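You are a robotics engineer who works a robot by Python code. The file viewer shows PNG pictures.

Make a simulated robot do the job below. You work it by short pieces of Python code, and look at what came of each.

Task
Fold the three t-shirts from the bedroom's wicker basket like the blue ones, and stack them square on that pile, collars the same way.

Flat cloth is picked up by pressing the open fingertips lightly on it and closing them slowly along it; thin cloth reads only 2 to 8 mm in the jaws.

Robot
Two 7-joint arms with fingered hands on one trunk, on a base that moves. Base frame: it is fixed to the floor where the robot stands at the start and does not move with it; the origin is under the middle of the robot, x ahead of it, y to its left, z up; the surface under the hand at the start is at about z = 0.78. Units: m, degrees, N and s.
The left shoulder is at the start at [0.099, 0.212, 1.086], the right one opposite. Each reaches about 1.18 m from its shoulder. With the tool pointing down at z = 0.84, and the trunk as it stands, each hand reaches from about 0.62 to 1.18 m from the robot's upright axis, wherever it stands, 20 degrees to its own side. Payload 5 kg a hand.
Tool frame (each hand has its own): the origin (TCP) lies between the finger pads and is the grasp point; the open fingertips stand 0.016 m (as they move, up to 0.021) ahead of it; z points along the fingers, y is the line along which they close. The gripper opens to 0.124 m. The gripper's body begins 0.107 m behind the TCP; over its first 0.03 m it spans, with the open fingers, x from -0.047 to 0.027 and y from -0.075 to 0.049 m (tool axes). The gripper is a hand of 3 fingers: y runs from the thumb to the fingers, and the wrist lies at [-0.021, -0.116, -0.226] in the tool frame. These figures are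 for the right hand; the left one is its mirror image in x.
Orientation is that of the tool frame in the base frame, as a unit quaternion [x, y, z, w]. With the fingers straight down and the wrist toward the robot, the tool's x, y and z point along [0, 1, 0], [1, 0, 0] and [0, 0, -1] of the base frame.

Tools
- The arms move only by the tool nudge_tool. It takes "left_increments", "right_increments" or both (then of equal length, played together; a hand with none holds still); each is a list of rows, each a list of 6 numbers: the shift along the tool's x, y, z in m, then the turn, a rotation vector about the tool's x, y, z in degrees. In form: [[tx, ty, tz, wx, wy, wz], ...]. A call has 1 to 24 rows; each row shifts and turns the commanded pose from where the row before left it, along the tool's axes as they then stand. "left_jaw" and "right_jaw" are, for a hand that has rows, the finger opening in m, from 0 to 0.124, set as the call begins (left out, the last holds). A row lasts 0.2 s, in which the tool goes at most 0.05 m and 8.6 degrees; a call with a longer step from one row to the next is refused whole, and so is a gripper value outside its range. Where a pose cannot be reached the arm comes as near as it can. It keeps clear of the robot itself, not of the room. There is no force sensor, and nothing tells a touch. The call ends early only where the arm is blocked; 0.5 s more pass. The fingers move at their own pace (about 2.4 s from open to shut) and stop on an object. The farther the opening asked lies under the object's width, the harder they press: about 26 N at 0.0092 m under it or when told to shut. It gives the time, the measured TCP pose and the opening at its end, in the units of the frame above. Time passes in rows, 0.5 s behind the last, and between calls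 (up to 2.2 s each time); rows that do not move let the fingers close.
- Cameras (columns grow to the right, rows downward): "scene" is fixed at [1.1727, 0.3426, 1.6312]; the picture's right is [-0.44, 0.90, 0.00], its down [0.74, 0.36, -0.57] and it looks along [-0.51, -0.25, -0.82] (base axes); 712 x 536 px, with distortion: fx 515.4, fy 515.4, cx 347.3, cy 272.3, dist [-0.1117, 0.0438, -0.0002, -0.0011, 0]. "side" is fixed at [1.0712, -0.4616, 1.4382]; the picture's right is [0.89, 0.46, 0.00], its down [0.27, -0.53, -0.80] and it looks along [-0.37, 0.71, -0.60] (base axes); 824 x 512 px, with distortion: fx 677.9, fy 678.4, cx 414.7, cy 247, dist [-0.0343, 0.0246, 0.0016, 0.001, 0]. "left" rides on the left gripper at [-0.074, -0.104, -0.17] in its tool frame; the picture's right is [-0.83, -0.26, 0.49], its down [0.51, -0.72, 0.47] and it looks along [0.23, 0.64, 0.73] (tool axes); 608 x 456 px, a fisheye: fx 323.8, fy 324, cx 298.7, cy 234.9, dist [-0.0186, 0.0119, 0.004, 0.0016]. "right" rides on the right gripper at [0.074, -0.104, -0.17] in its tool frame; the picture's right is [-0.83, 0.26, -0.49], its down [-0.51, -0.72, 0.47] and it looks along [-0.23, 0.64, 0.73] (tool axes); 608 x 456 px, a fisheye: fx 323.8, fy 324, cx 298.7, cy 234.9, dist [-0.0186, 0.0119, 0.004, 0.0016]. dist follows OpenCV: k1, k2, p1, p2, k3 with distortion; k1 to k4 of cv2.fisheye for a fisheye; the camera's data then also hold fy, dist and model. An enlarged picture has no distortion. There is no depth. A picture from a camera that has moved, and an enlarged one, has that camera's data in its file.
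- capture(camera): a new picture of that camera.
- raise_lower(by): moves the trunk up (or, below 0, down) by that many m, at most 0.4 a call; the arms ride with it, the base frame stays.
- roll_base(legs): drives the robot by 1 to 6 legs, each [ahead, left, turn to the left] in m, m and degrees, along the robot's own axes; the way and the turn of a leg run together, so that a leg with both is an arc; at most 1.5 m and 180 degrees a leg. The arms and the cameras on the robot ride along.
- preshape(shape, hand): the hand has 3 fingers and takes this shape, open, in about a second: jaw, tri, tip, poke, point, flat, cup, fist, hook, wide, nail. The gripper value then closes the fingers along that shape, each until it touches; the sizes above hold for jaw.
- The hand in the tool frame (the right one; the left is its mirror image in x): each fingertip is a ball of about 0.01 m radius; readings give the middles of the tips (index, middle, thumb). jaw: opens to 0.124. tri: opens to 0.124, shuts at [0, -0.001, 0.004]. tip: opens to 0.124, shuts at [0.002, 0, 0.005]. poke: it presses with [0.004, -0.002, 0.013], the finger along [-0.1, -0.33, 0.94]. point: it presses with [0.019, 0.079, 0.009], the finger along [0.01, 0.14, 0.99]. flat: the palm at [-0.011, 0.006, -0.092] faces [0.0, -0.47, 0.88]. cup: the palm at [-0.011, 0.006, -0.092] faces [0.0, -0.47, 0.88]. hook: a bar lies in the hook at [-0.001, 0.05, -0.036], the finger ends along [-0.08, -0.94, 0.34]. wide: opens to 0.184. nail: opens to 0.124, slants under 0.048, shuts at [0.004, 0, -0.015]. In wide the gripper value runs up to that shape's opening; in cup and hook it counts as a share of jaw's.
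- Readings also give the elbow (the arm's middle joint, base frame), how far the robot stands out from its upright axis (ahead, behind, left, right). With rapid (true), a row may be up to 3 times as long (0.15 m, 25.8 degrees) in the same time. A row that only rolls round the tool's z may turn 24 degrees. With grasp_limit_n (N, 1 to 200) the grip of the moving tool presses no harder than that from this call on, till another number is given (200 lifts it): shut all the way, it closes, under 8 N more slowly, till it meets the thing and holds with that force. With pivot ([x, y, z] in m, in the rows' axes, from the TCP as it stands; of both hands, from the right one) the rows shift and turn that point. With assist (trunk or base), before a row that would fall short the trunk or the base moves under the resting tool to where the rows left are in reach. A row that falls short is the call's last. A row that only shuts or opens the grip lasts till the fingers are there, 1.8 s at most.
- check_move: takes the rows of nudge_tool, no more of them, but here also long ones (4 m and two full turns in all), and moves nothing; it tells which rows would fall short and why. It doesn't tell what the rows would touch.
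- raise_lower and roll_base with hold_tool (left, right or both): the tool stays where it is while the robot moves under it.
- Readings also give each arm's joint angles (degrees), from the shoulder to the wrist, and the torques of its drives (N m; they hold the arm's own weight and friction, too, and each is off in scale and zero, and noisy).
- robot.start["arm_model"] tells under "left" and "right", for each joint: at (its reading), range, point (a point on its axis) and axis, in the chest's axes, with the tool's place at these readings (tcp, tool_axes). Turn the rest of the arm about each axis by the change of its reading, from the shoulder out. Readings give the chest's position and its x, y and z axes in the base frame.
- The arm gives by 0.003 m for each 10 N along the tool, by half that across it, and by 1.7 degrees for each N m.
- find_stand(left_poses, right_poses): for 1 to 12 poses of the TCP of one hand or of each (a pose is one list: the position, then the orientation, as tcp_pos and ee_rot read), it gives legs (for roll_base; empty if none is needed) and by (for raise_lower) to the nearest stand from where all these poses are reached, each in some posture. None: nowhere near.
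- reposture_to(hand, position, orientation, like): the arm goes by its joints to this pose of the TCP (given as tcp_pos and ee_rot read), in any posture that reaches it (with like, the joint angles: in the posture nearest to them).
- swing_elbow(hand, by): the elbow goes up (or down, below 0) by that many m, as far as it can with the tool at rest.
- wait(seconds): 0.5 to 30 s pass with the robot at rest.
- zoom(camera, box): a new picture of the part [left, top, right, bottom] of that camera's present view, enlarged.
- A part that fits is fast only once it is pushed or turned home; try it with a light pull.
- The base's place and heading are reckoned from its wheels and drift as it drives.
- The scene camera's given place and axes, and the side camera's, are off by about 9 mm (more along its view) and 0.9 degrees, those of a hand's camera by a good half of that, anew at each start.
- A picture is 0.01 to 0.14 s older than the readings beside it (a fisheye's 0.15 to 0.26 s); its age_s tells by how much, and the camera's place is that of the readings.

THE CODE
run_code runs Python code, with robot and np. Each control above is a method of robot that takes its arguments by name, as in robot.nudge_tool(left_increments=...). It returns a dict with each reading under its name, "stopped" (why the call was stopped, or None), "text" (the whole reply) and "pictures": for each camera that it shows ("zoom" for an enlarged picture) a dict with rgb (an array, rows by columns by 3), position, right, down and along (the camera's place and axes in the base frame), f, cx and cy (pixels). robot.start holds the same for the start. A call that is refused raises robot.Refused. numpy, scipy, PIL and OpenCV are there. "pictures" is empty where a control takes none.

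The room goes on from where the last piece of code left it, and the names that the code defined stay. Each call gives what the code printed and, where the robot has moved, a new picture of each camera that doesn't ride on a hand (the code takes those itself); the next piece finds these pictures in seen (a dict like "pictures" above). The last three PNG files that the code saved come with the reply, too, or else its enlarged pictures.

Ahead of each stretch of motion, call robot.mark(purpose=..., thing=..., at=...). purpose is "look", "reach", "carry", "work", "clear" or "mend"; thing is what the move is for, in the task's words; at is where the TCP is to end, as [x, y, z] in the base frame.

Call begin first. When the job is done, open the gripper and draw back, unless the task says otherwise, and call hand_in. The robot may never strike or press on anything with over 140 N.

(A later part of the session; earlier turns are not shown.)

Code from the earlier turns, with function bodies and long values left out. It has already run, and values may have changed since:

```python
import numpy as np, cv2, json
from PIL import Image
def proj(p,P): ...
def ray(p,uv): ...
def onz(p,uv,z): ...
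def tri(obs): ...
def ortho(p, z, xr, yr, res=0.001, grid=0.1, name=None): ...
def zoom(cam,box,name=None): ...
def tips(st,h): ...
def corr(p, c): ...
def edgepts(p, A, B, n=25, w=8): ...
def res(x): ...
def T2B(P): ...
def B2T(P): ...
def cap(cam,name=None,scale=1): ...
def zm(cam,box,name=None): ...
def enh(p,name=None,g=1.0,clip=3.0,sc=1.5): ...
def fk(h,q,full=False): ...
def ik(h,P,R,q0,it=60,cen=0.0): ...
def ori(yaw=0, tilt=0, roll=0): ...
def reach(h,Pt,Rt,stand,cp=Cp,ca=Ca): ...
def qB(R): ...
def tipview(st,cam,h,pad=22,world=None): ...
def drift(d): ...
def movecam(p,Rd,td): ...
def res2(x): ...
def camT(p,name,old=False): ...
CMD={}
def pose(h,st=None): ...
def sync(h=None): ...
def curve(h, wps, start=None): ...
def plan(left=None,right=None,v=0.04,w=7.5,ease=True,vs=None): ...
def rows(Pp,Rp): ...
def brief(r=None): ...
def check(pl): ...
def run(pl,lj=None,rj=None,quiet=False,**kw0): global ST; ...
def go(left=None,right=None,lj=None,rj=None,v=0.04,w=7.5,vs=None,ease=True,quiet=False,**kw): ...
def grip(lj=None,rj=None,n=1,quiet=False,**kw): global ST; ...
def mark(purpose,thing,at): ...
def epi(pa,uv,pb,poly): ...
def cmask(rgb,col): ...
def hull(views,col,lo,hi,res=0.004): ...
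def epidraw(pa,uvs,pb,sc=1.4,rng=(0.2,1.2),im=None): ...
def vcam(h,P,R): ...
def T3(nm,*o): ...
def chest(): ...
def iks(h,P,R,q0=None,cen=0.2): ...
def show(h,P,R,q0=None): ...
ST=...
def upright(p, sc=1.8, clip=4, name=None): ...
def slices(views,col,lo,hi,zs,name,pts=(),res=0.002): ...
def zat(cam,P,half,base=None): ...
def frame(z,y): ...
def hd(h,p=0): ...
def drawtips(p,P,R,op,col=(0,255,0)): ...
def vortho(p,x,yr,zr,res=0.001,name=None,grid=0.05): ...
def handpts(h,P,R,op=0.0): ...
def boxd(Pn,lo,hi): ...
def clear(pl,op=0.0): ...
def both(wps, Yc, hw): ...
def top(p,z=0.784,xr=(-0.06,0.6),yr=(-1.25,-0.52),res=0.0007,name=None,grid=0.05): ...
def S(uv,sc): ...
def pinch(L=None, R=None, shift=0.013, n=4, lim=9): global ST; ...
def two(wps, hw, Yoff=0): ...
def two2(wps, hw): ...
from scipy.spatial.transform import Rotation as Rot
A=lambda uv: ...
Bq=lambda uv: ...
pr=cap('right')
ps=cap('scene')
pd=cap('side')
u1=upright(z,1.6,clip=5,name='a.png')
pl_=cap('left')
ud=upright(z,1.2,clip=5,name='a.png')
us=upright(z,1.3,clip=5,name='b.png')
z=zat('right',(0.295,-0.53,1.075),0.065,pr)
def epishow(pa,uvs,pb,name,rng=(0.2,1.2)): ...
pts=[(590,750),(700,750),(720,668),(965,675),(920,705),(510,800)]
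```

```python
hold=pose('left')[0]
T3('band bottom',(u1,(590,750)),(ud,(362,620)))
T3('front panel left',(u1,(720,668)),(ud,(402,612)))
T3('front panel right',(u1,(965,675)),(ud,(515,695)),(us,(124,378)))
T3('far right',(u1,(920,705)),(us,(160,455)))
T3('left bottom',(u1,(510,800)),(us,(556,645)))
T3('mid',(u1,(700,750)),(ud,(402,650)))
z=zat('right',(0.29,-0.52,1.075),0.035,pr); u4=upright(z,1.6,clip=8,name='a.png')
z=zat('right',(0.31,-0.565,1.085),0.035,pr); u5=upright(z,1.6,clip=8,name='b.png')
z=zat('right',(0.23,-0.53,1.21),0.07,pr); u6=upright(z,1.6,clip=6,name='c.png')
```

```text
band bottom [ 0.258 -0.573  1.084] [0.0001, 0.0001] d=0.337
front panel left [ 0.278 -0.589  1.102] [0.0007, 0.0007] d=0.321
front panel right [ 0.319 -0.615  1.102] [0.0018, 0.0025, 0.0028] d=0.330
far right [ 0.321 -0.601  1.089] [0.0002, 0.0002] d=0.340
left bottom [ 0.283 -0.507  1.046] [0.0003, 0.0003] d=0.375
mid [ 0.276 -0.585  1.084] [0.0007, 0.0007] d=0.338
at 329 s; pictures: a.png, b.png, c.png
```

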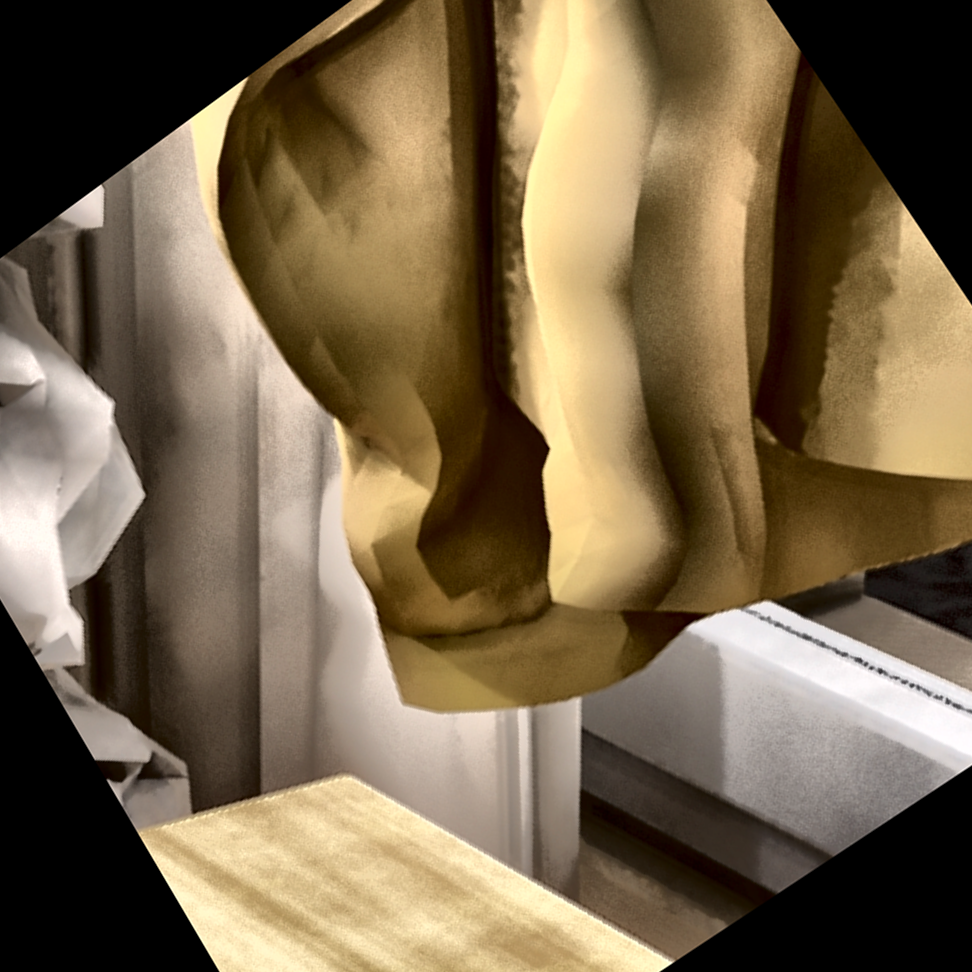

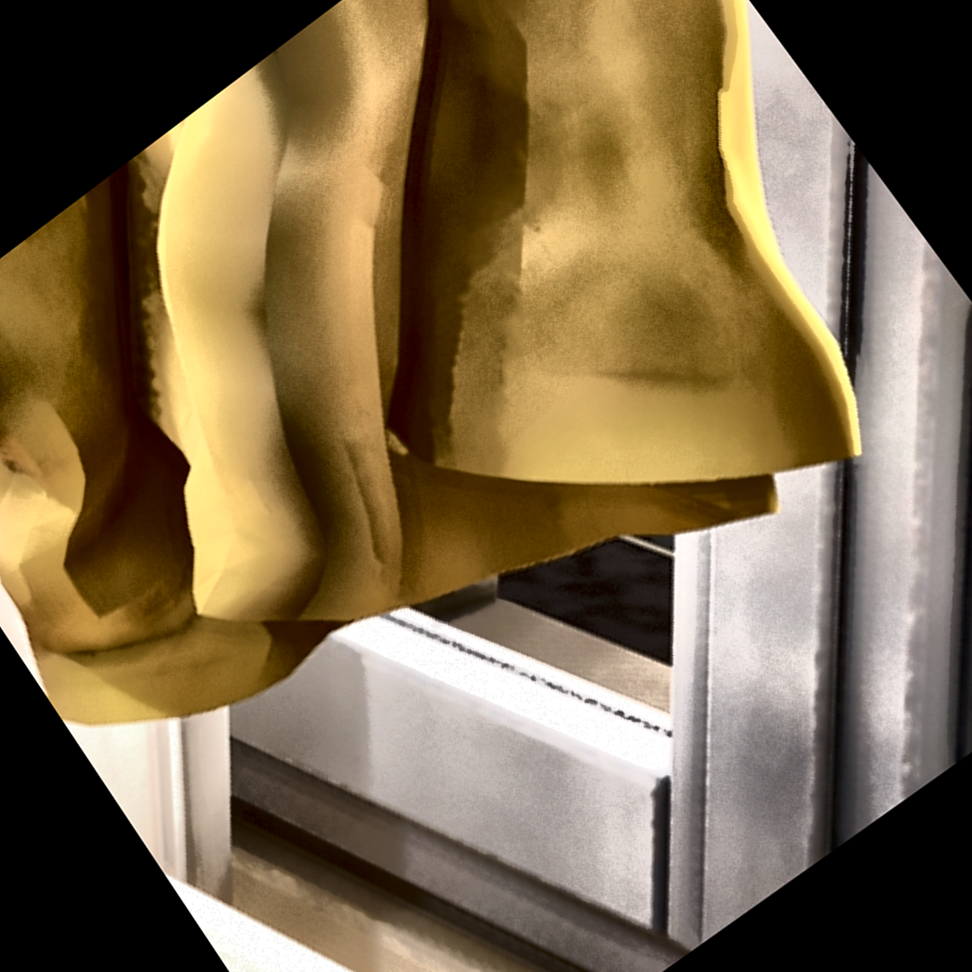

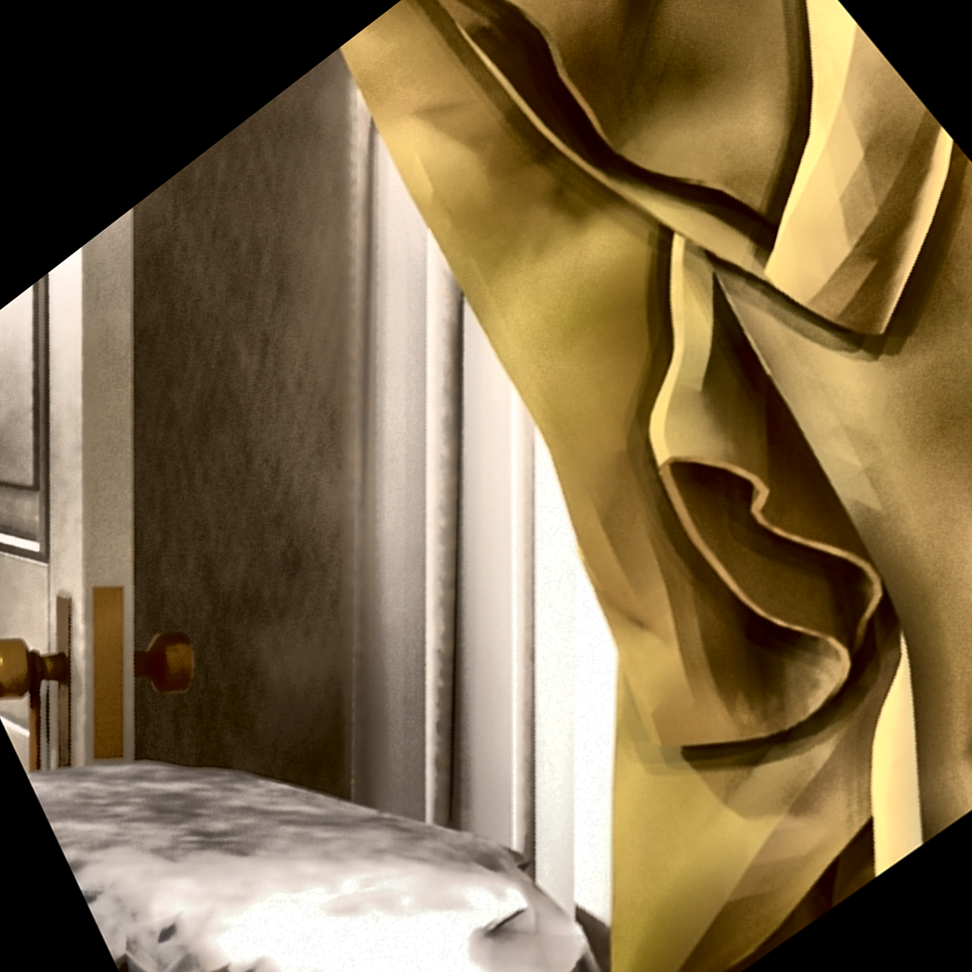

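```python
for uv in [(197,614),(250,620),(300,620),(400,608),(500,575),(620,537),(777,512)]:
    print(uv,onz(u5,uv,1.084).round(4))
edge=[(190,210),(215,330),(265,410),(305,480),(335,570),(362,620)]
for uv in [(195,590),(187,470),(160,250),(180,150)]: print('band edge',uv,epi(u5,uv,ud,edge))
for h_,p_ in [(-25,30),(0,30),(25,30),(45,30),(25,10)]:
    Rr=frame(hd(h_,p_),hd(h_+90)); print(h_,p_,Rr.apply([1,0,0]).round(2),end=' '); show('right',(0.27,-0.58,1.10),Rr,q0=np.array([70,30,-50,100,80,-60,-100.]))
```

```text
(197, 614) [[ 0.2583 -0.5733  1.084 ]]
(250, 620) [[ 0.2616 -0.5787  1.084 ]]
(300, 620) [[ 0.2657 -0.5824  1.084 ]]
(400, 608) [[ 0.2765 -0.5868  1.084 ]]
(500, 575) [[ 0.2921 -0.586   1.084 ]]
(620, 537) [[ 0.3114 -0.5855  1.084 ]]
(777, 512) [[ 0.3318 -0.5913  1.084 ]]
band edge (195, 590) (array([ 0.25753387, -0.57414565,  1.08722587]), [0.0, 0.0])
band edge (187, 470) (array([ 0.25367411, -0.57846038,  1.1031138 ]), [0.0001, 0.0001])
band edge (160, 250) (array([ 0.24850668, -0.58167669,  1.1292378 ]), [0.0, 0.0])
band edge (180, 150) (array([ 0.2483228 , -0.5859258 ,  1.14064388]), [0.0001, 0.0001])
-25 30 [ 0.45 -0.21 -0.87] right [ 0.27 -0.58  1.1 ] e=0.0001 [ 56  -3 -47 106 -63 -37 -46] el [-0.19 -0.91  0.78] wr [ 0.03 -0.6   1.01]
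0 30 [ 0.5  -0.   -0.87] right [ 0.27 -0.58  1.1 ] e=0.0001 [ 54   3 -38 111  -6 -14 -85] el [-0.2  -0.97  0.77] wr [ 0.06 -0.7   1.01]
25 30 [ 0.45  0.21 -0.87] right [ 0.27 -0.58  1.1 ] e=0.0001 [  81   28  -66  106   59   12 -110] el [-0.07 -1.16  0.94] wr [ 0.13 -0.77  1.01]
45 30 [ 0.35  0.35 -0.87] right [ 0.27 -0.58  1.1 ] e=0.0002 [  57   -8  -11   95  100  -65 -172] el [-0.17 -0.89  0.79] wr [ 0.21 -0.81  1.01]
25 10 [ 0.16  0.07 -0.98] right [ 0.27 -0.58  1.1 ] e=0.0000 [ 73  23 -48 112  52 -21 -95] el [-0.09 -1.12  0.89] wr [ 0.11 -0.78  1.08]
at 329 s; pictures: none, as the robot has not moved
```

```python
z=zat('right',(0.20,-0.545,1.275),0.06,pr); u7=upright(z,1.7,clip=6,name='a.png')
z=zm('side',[180,0,330,130]); enh(z,'b.png',sc=1.4,clip=5)
z=zm('scene',[40,0,230,120]); enh(z,'c.png',sc=1.5,clip=5)
```

```text
at 329 s; pictures: a.png, b.png, c.png
```

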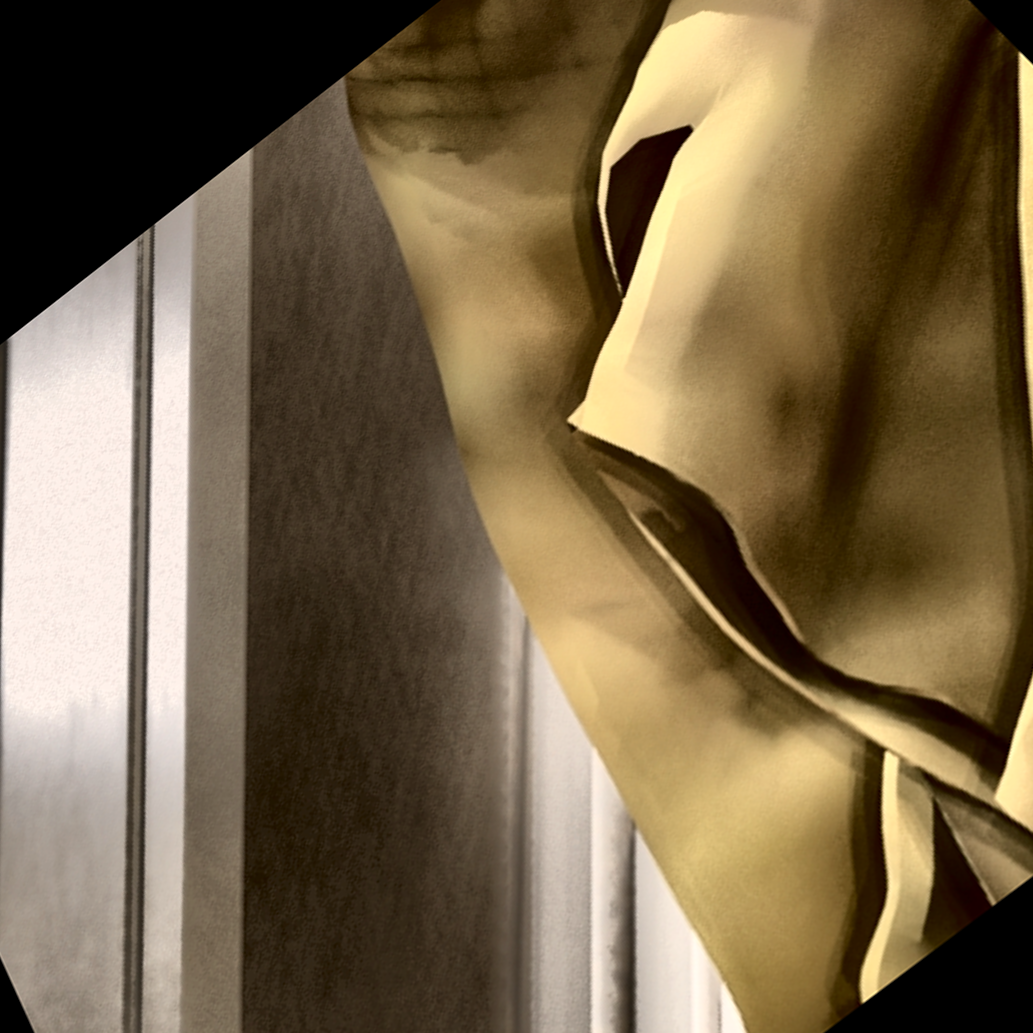

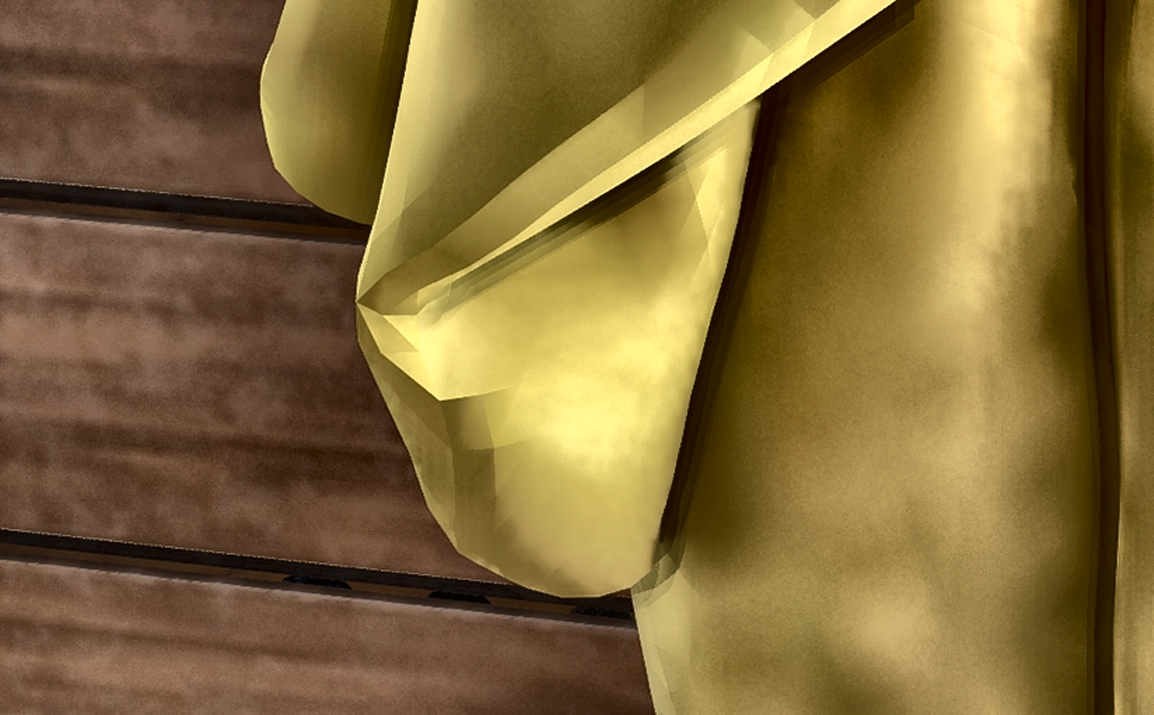

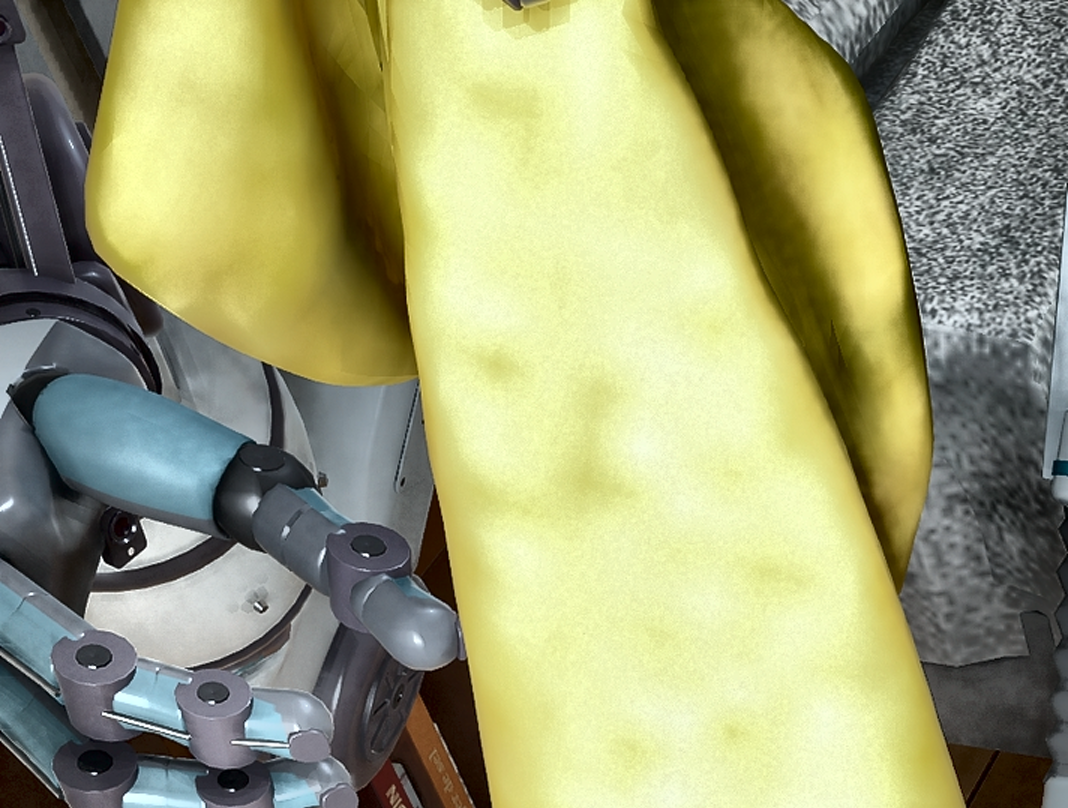

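```python
C=np.array([0.2583,-0.5733,1.084]); hh=np.array([0.8,-0.6,0]); ss=np.array([-0.21,-0.18,0.96])
nn=np.cross(ss,hh); nn/=np.linalg.norm(nn)
zz=hh*np.cos(np.radians(32))+ss*np.sin(np.radians(32)); Rg=frame(zz,hd(58,8)); zz=Rg.apply([0,0,1]); print(zz.round(2),Rg.apply([0,1,0]).round(2))
G=C+0.011*hh+0.011*ss
Ppre=G-0.05*zz
print(G,Ppre)
for mid in [ori(30,10,20),ori(20,35,20),ori(45,20,0)]:
    pl=plan(right=[((0.165,-0.70,1.06),mid),((0.19,-0.59,1.04),frame(hd(-20,-15),hd(65,8))),(Ppre,Rg)],v=0.04,w=8.3)
    print(len(pl['right'][0])); clear(pl,0.03); check(pl)
```

```text
[ 0.58 -0.62  0.52] [0.61 0.76 0.22]
[ 0.26479 -0.58188  1.09456] [ 0.23562699 -0.55081142  1.06840159]
29
right clear: basket 0.016@28 table 0.091 pile 0.292 arm 0.065 ikerr 0.000 end q [ 110   -3 -112   92  -40 -110    2]
check: every row is in reach
right fingertips at the last pose, as now bent (base frame): [[0.797, -0.044, 1.071], [0.784, -0.042, 1.09], [0.768, -0.091, 1.065]]
28
right clear: basket 0.016@27 table 0.091 pile 0.292 arm 0.065 ikerr 0.000 end q [ 105   -1 -106   92  -47 -106   -2]
check: every row is in reach
right fingertips at the last pose, as now bent (base frame): [[0.797, -0.044, 1.07], [0.784, -0.042, 1.089], [0.768, -0.091, 1.064]]
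29
right clear: basket 0.016@28 table 0.091 pile 0.292 arm 0.065 ikerr 0.000 end q [ 105   -1 -106   92  -47 -106   -2]
check: every row is in reach
right fingertips at the last pose, as now bent (base frame): [[0.797, -0.043, 1.071], [0.784, -0.042, 1.09], [0.768, -0.09, 1.065]]
at 329 s; pictures: scene, side
```

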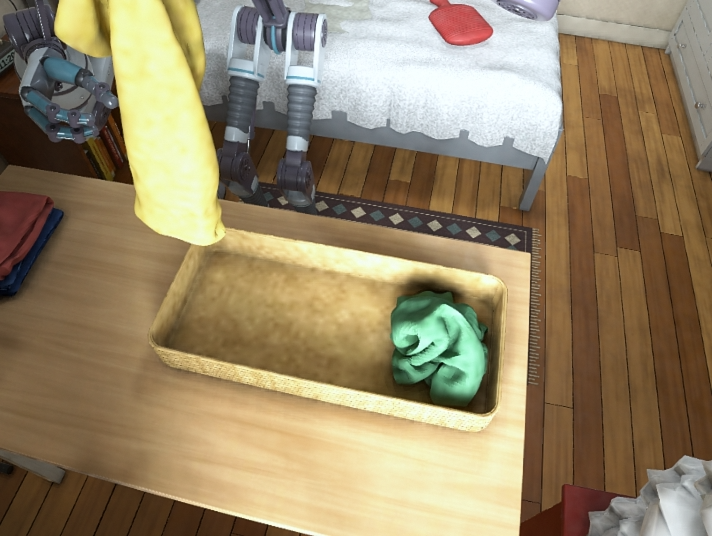

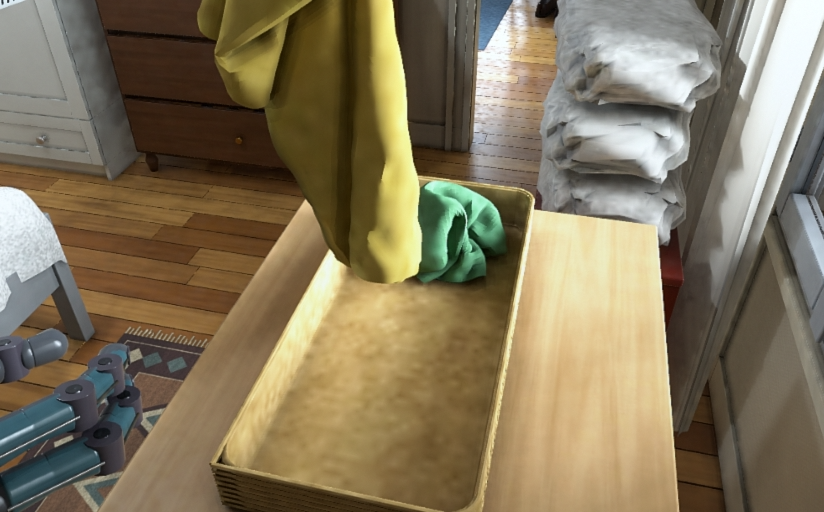

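```python
P0,R0=CMD['left']
for dy in (70,85,100):
    for P in [(0.28,-0.57,1.44),(0.33,-0.58,1.44)]:
        print(dy,end=' '); show('left',P,Rot.from_euler('z',dy,degrees=True)*R0)
for h_ in (35,50,65):
    show('right',(0.33,-0.59,1.115),frame(hd(h_,25),hd(h_-90)))
```

```text
70 left [ 0.28 -0.57  1.44] e=0.0000 [ 160   33  -99  105   49 -115  128] el [-0.09 -0.3   1.47] wr [ 0.08 -0.7   1.52]
70 left [ 0.33 -0.58  1.44] e=0.0000 [ 152   31  -92   97   41 -115  121] el [-0.05 -0.32  1.43] wr [ 0.13 -0.71  1.52]
85 left [ 0.28 -0.57  1.44] e=0.0144 [ 170   24 -116   96   64 -115  139] el [-0.12 -0.38  1.53] wr [ 0.13 -0.74  1.52]
85 left [ 0.33 -0.58  1.44] e=0.0000 [ 166   20 -115   88   60 -115  136] el [-0.09 -0.4   1.52] wr [ 0.17 -0.76  1.52]
100 left [ 0.28 -0.57  1.44] e=0.0562 [ 170   14 -126   82   73 -115  144] el [-0.1  -0.45  1.55] wr [ 0.21 -0.77  1.52]
100 left [ 0.33 -0.58  1.44] e=0.0126 [ 170    8 -130   75   76 -115  142] el [-0.09 -0.5   1.55] wr [ 0.23 -0.79  1.52]
right [ 0.33 -0.59  1.12] e=0.0000 [ 55 -10 -35  97 -75 -42 167] el [-0.2  -0.85  0.79] wr [ 0.1  -0.61  1.  ]
right [ 0.33 -0.59  1.12] e=0.0000 [ 48 -20 -20 101 -39 -15 128] el [-0.25 -0.79  0.78] wr [ 0.12 -0.67  1.  ]
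right [ 0.33 -0.59  1.12] e=0.0002 [ 52 -10 -21 101   9 -15  97] el [-0.21 -0.86  0.78] wr [ 0.14 -0.72  1.  ]
at 329 s; pictures: none, as the robot has not moved
```

```python
print(R0.as_matrix().round(2))
for o in [(60,10,-45),(70,5,-50),(75,0,-50)]:
    Rn=ori(*o); print(o,(Rn*R0.inv()).as_rotvec(degrees=True).round(0),end=' '); show('left',(0.33,-0.66,1.44),Rn)
for h_ in (35,45,55):
    show('right',(0.36,-0.67,1.115),frame(hd(h_,25),hd(h_-90)))
```

```text
[[ 0.21  0.88  0.43]
 [ 0.79  0.11 -0.6 ]
 [-0.57  0.47 -0.67]]
(60, 10, -45) [-17.  15.  58.] left [ 0.33 -0.66  1.44] e=0.0003 [ 145   29  -77   95   50 -109  129] el [-0.03 -0.33  1.39] wr [ 0.12 -0.71  1.57]
(70, 5, -50) [-24.  14.  63.] left [ 0.33 -0.66  1.44] e=0.0003 [ 145   28  -77   95   49 -112  138] el [-0.02 -0.34  1.39] wr [ 0.12 -0.73  1.56]
(75, 0, -50) [-27.  16.  64.] left [ 0.33 -0.66  1.44] e=0.0003 [ 146   28  -78   94   52 -111  141] el [-0.03 -0.34  1.39] wr [ 0.12 -0.72  1.57]
right [ 0.36 -0.67  1.12] e=0.0001 [ 51 -14 -21 100 -70 -28 158] el [-0.22 -0.83  0.78] wr [ 0.13 -0.69  1.  ]
right [ 0.36 -0.67  1.12] e=0.0000 [ 49 -18 -13 102 -33 -15 122] el [-0.24 -0.8   0.78] wr [ 0.14 -0.73  1.  ]
right [ 0.36 -0.67  1.12] e=0.0002 [ 51 -12 -14 102   1 -15  99] el [-0.22 -0.86  0.78] wr [ 0.15 -0.76  1.  ]
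at 329 s; pictures: none, as the robot has not moved
```

```python
RL=ori(45,15,-42); print((RL*R0.inv()).as_rotvec(degrees=True).round(0))
Rg=frame(hd(3,36),hd(95,5))
def qpath(pl,h):
    q=ST[h+'_joint angles']; out=[]
    for P,R in zip(*pl[h]):
        q,e,pts=iks(h,P,R,q,cen=0); out.append(np.r_[q,pts[3]*100,e*1000])
    print(np.round(out[::3]).astype(int))
pl=plan(left=[((0.295,-0.575,1.445),ori(15,25,-38)),((0.32,-0.615,1.46),RL)],right=[((0.19,-0.72,1.07),frame(hd(35,5),(0,0,1))),((0.272,-0.65,1.075),Rg)],v=0.04,w=8.3)
print(len(pl['right'][0])); clear(pl,0.03); check(pl); qpath(pl,'right')
```

```text
[-11.  14.  47.]
27
left clear: basket 0.545@0 table 0.615 pile 0.717 arm 0.421 ikerr 0.000 end q [ 142   36  -70   99   50 -103  113]
right clear: basket 0.071@20 table 0.065 pile 0.123 arm 0.032 ikerr 0.000 end q [ 48   7 -29 109 -69  11 -18]
hand-hand 0.330@19
check: every row is in reach
left fingertips at the last pose, as now bent (base frame): [[0.886, -0.105, 1.461], [0.87, -0.096, 1.446], [0.872, -0.119, 1.453]]
right fingertips at the last pose, as now bent (base frame): [[0.836, -0.124, 1.074], [0.823, -0.13, 1.093], [0.848, -0.178, 1.075]]
[[  52   23  -12  135   45  -64   84  -22 -114   80    0]
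 [  48   22  -16  136   30  -52   74  -25 -113   78    0]
 [  42   20  -20  135   12  -34   61  -30 -111   76    0]
 [  38   16  -22  129   -4  -13   50  -33 -108   74    0]
 [  37   11  -21  121  -16    9   39  -33 -103   73    0]
 [  38    9  -21  118  -28   14   26  -32 -102   73    0]
 [  41    8  -23  116  -40   14   13  -30 -102   74    0]
 [  44    8  -25  114  -52   14   -1  -28 -101   74    0]
 [  47    7  -28  110  -64   12  -14  -25 -100   75    0]]
at 329 s; pictures: scene, side
```

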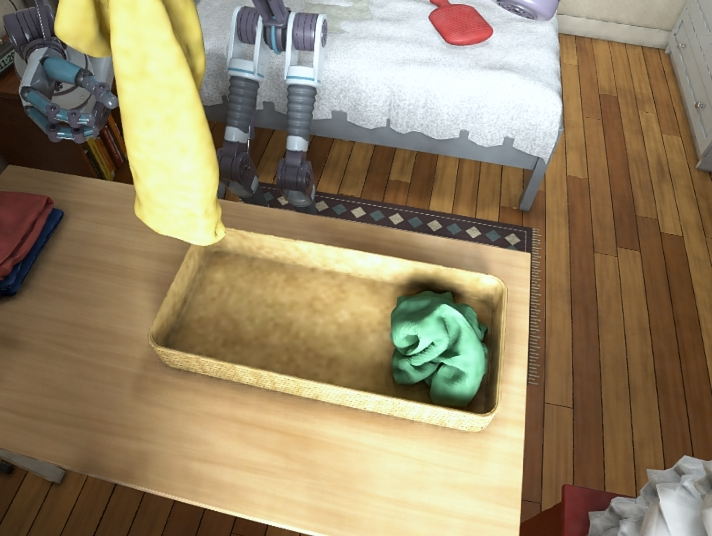

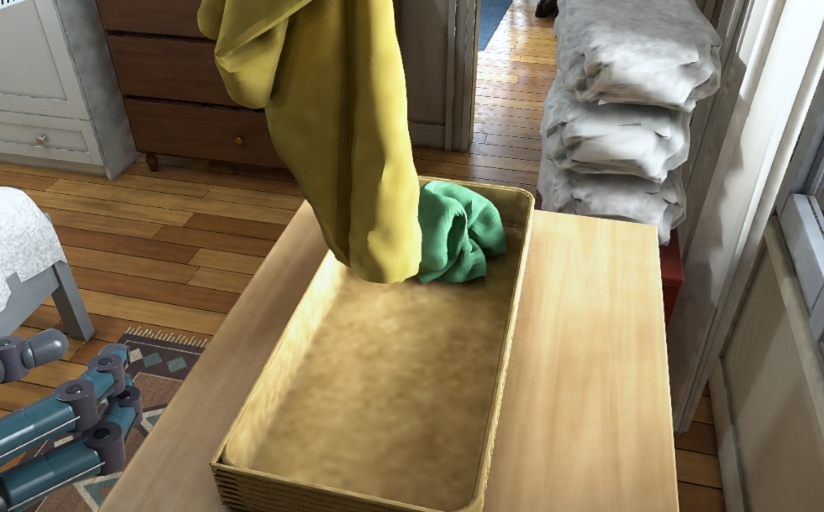

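```python
mark('reach','yellow t-shirt: hem corner',(0.34,-0.65,1.175))
pl=plan(left=[((0.295,-0.575,1.475),ori(15,25,-38)),((0.32,-0.615,1.505),RL)],right=[((0.20,-0.725,1.115),frame(hd(35,3),(0,0,1))),((0.272,-0.65,1.12),Rg)],v=0.04,w=8.4)
clear(pl,0.03); check(pl); run(pl,rj=0.028)
pr=cap('right'); ur=upright(pr,1.7,name='a.png')
ps=cap('scene'); pd=cap('side')
z=zat('side',(0.33,-0.64,1.19),0.09,pd); ud=upright(z,1.3,clip=5,name='b.png')
z=zat('right',(0.335,-0.645,1.18),0.06,pr); u1=upright(z,1.6,clip=5,name='c.png')
```

```text
left clear: basket 0.545@0 table 0.615 pile 0.727 arm 0.421 ikerr 0.000 end q [ 145   34  -70   94   51 -103  110]
right clear: basket 0.101@21 table 0.116 pile 0.146 arm 0.051 ikerr 0.000 end q [ 57  15 -39 111 -67  -2 -11]
hand-hand 0.321@18
check: every row is in reach
left fingertips at the last pose, as now bent (base frame): [[0.886, -0.105, 1.506], [0.87, -0.095, 1.491], [0.872, -0.118, 1.498]]
right fingertips at the last pose, as now bent (base frame): [[0.835, -0.124, 1.119], [0.823, -0.13, 1.138], [0.848, -0.178, 1.12]]
t=335.8 stop=None
 left p=[ 0.3196 -0.6135  1.5055] err=[-0.4  1.5  0.5] 0.3deg open=0.0001 q=[ 145   35  -70   94   52 -103  110] el=[-0.05 -0.29  1.39]
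 right p=[ 0.2701 -0.6491  1.1194] err=[-1.9  0.9 -0.6] 0.3deg open=0.0294 q=[ 57  15 -38 112 -69  -2 -10] el=[-0.18 -1.06  0.8 ]
at 337 s; pictures: scene, side, a.png, b.png, c.png
```

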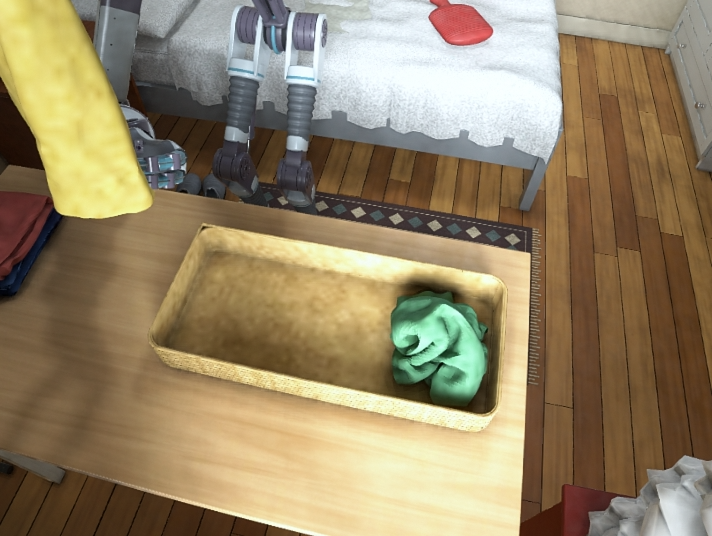

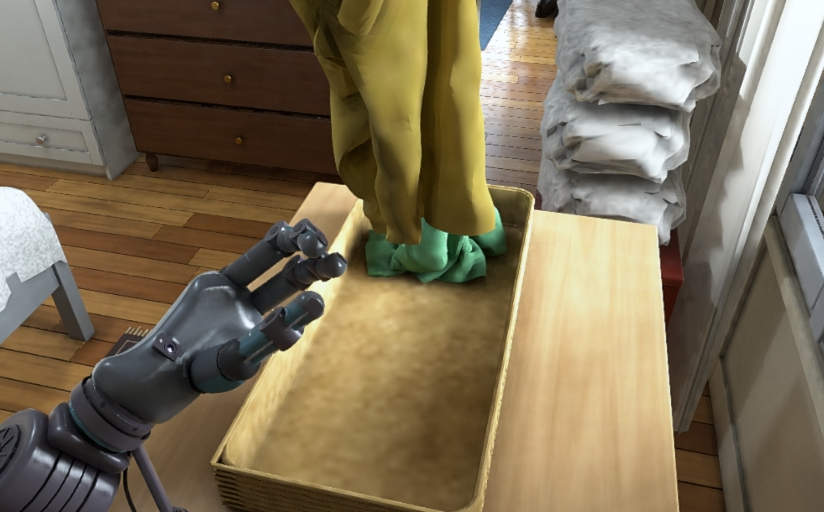

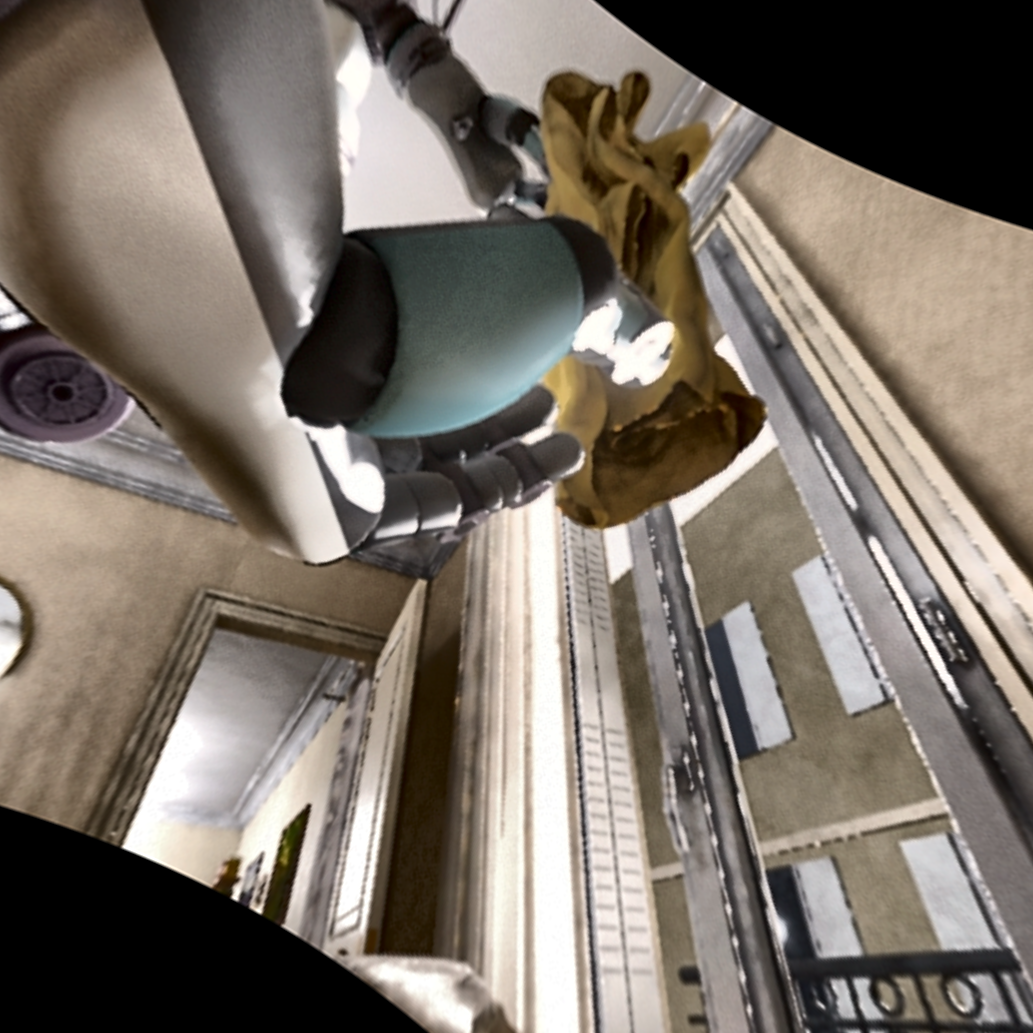

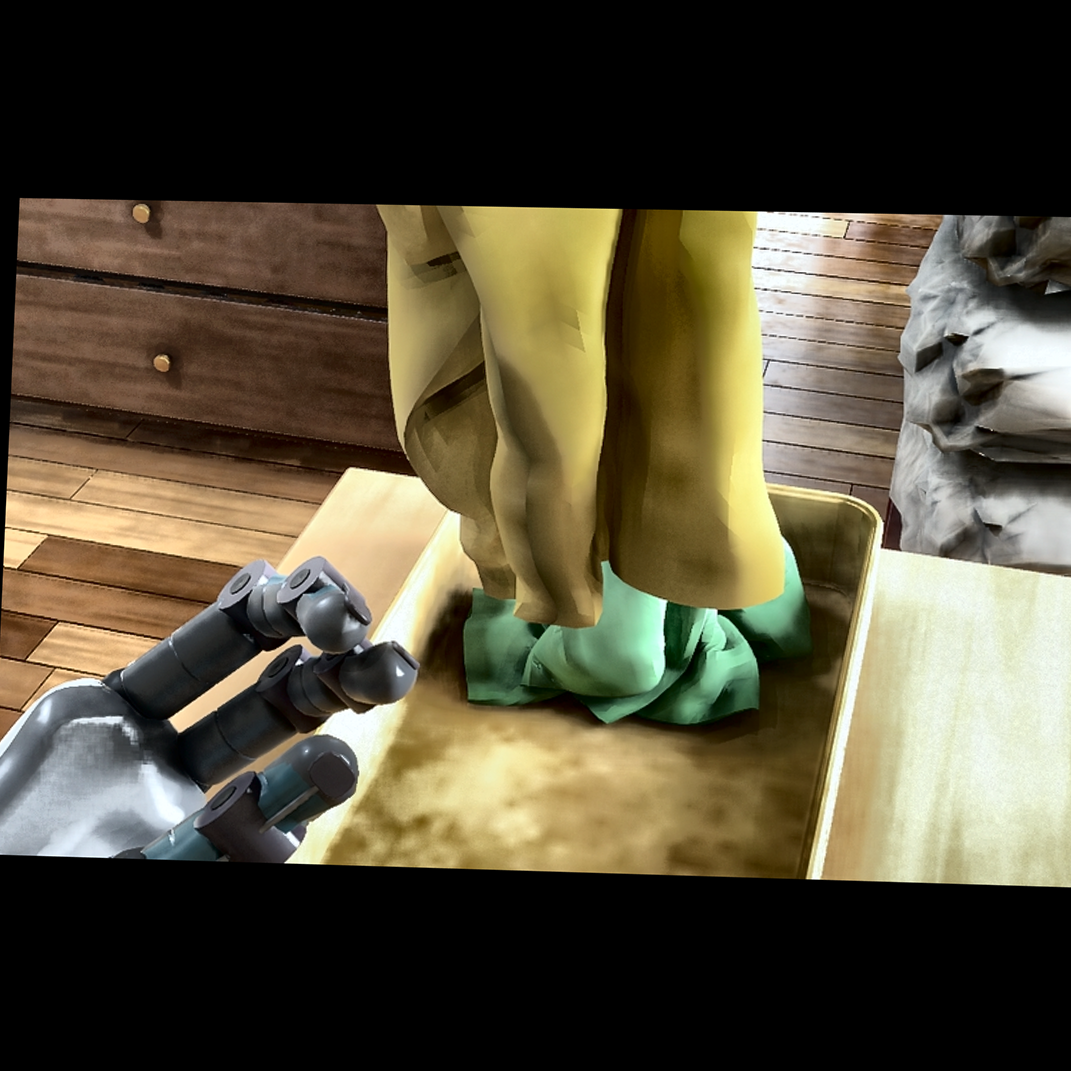

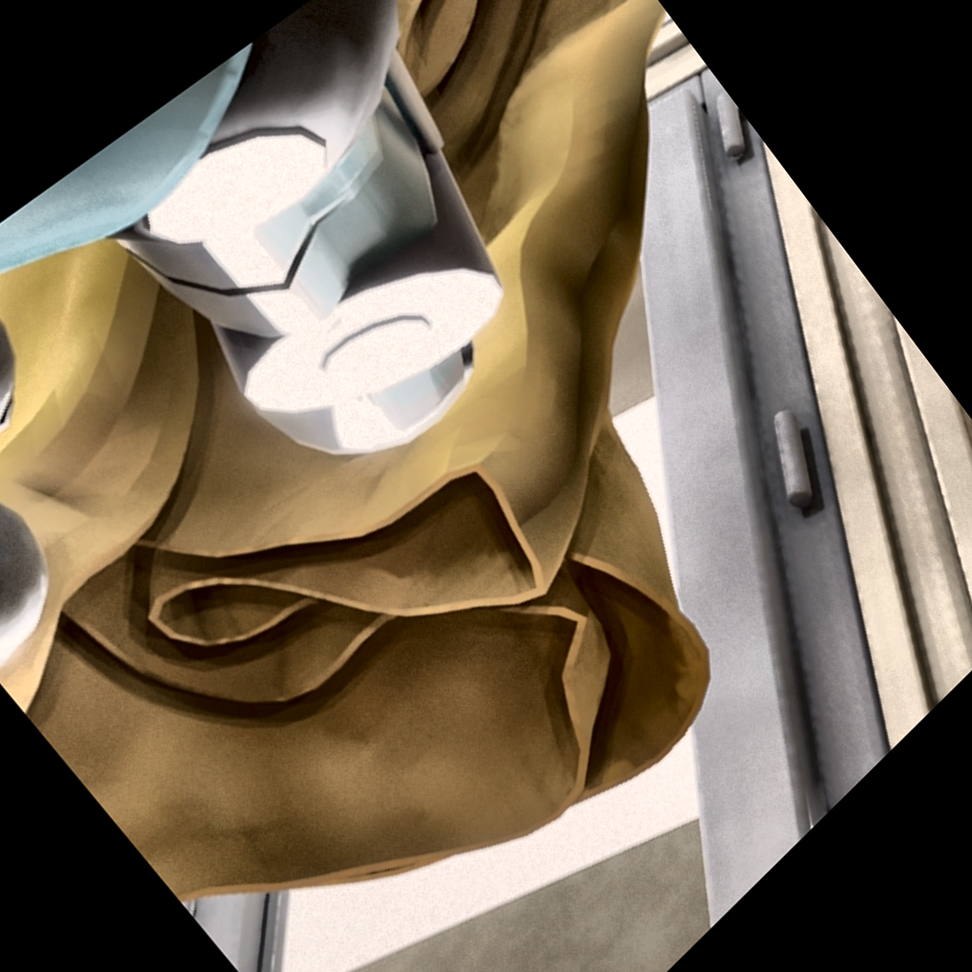

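```python
hold=pose('left')[0]; print(pr['position'])
poly=[(515,598),(517,612),(550,623),(598,625),(602,600)]
for uv in [(478,470),(510,530),(540,590),(420,502),(370,535)]: print(uv,epi(u1,uv,ud,poly))
for uv in [(478,470),(540,590),(370,535),(250,553),(135,545),(400,612),(250,580),(160,610),(300,705),(582,622),(575,558),(700,660),(580,790),(190,895)]:
    print(uv,onz(u1,uv,1.17).round(3))
epishow(u1,[(478,470),(540,590),(370,535),(135,545),(582,622),(700,660)],ud,'a.png',(0.15,0.45))
z=zat('right',(0.32,-0.61,1.17),0.07,pr); u2=upright(z,1.6,clip=5,name='b.png')
```

```text
[ 0.190036   -0.750188    0.95044564]
(478, 470) (array([ 0.33168716, -0.65468963,  1.17490032]), [0.0, 0.0])
(510, 530) (array([ 0.34134403, -0.65338315,  1.17320676]), [0.0, 0.0])
(540, 590) (array([ 0.35102634, -0.65133426,  1.17258466]), [0.0008, 0.0008])
(420, 502) (array([ 0.32856056, -0.64772059,  1.16971191]), [0.0, 0.0])
(370, 535) (array([ 0.32645079, -0.64150816,  1.16496574]), [0.0, 0.0])
(478, 470) [[ 0.329 -0.657  1.17 ]]
(540, 590) [[ 0.35  -0.652  1.17 ]]
(370, 535) [[ 0.33  -0.639  1.17 ]]
(250, 553) [[ 0.323 -0.624  1.17 ]]
(135, 545) [[ 0.314 -0.612  1.17 ]]
(400, 612) [[ 0.343 -0.635  1.17 ]]
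(250, 580) [[ 0.327 -0.621  1.17 ]]
(160, 610) [[ 0.325 -0.608  1.17 ]]
(300, 705) [[ 0.349 -0.613  1.17 ]]
(582, 622) [[ 0.358 -0.654  1.17 ]]
(575, 558) [[ 0.348 -0.659  1.17 ]]
(700, 660) [[ 0.373 -0.664  1.17 ]]
(580, 790) [[ 0.385 -0.637  1.17 ]]
(190, 895) [[ 0.372 -0.575  1.17 ]]
at 337 s; pictures: a.png, b.png
```

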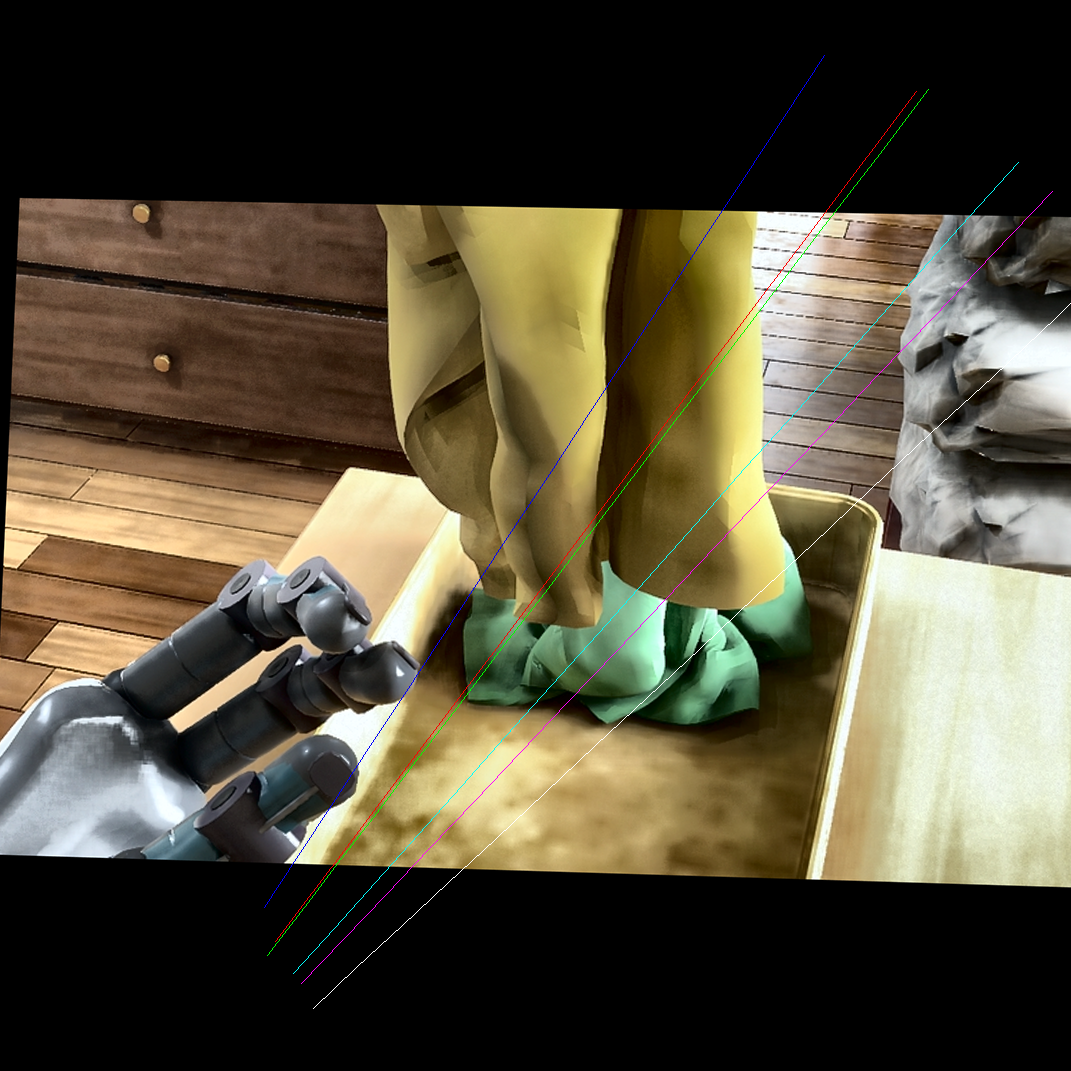

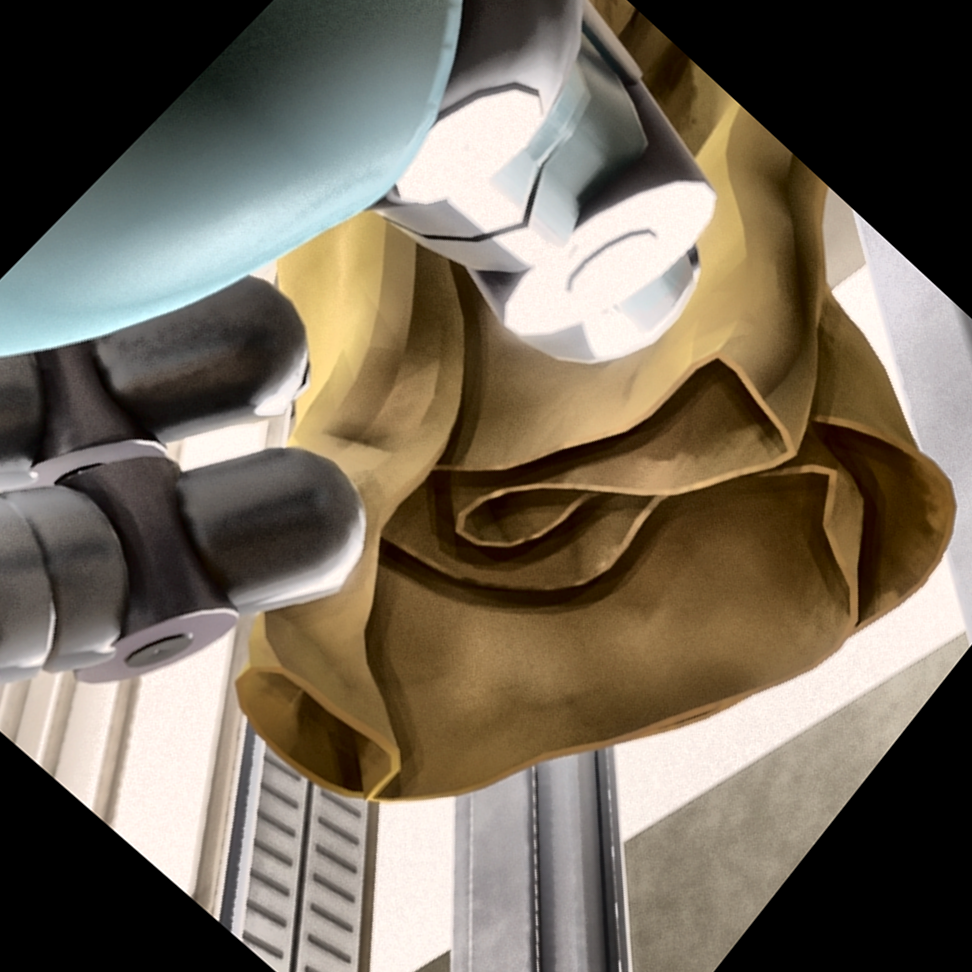

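```python
ups=zat('scene',(0.33,-0.60,1.15),0.07,ps); us=upright(ups,1.3,clip=5)
z=zat('side',(0.315,-0.60,1.15),0.05,pd); ud2=upright(z,1.3,clip=5)
pts=[(240,680),(300,775),(370,797),(395,750),(300,675)]
epishow(u2,pts,ud2,'a.png',(0.15,0.45)); epishow(u2,pts,us,'b.png',(0.15,0.45))
```

```text
at 337 s; pictures: a.png, b.png
```

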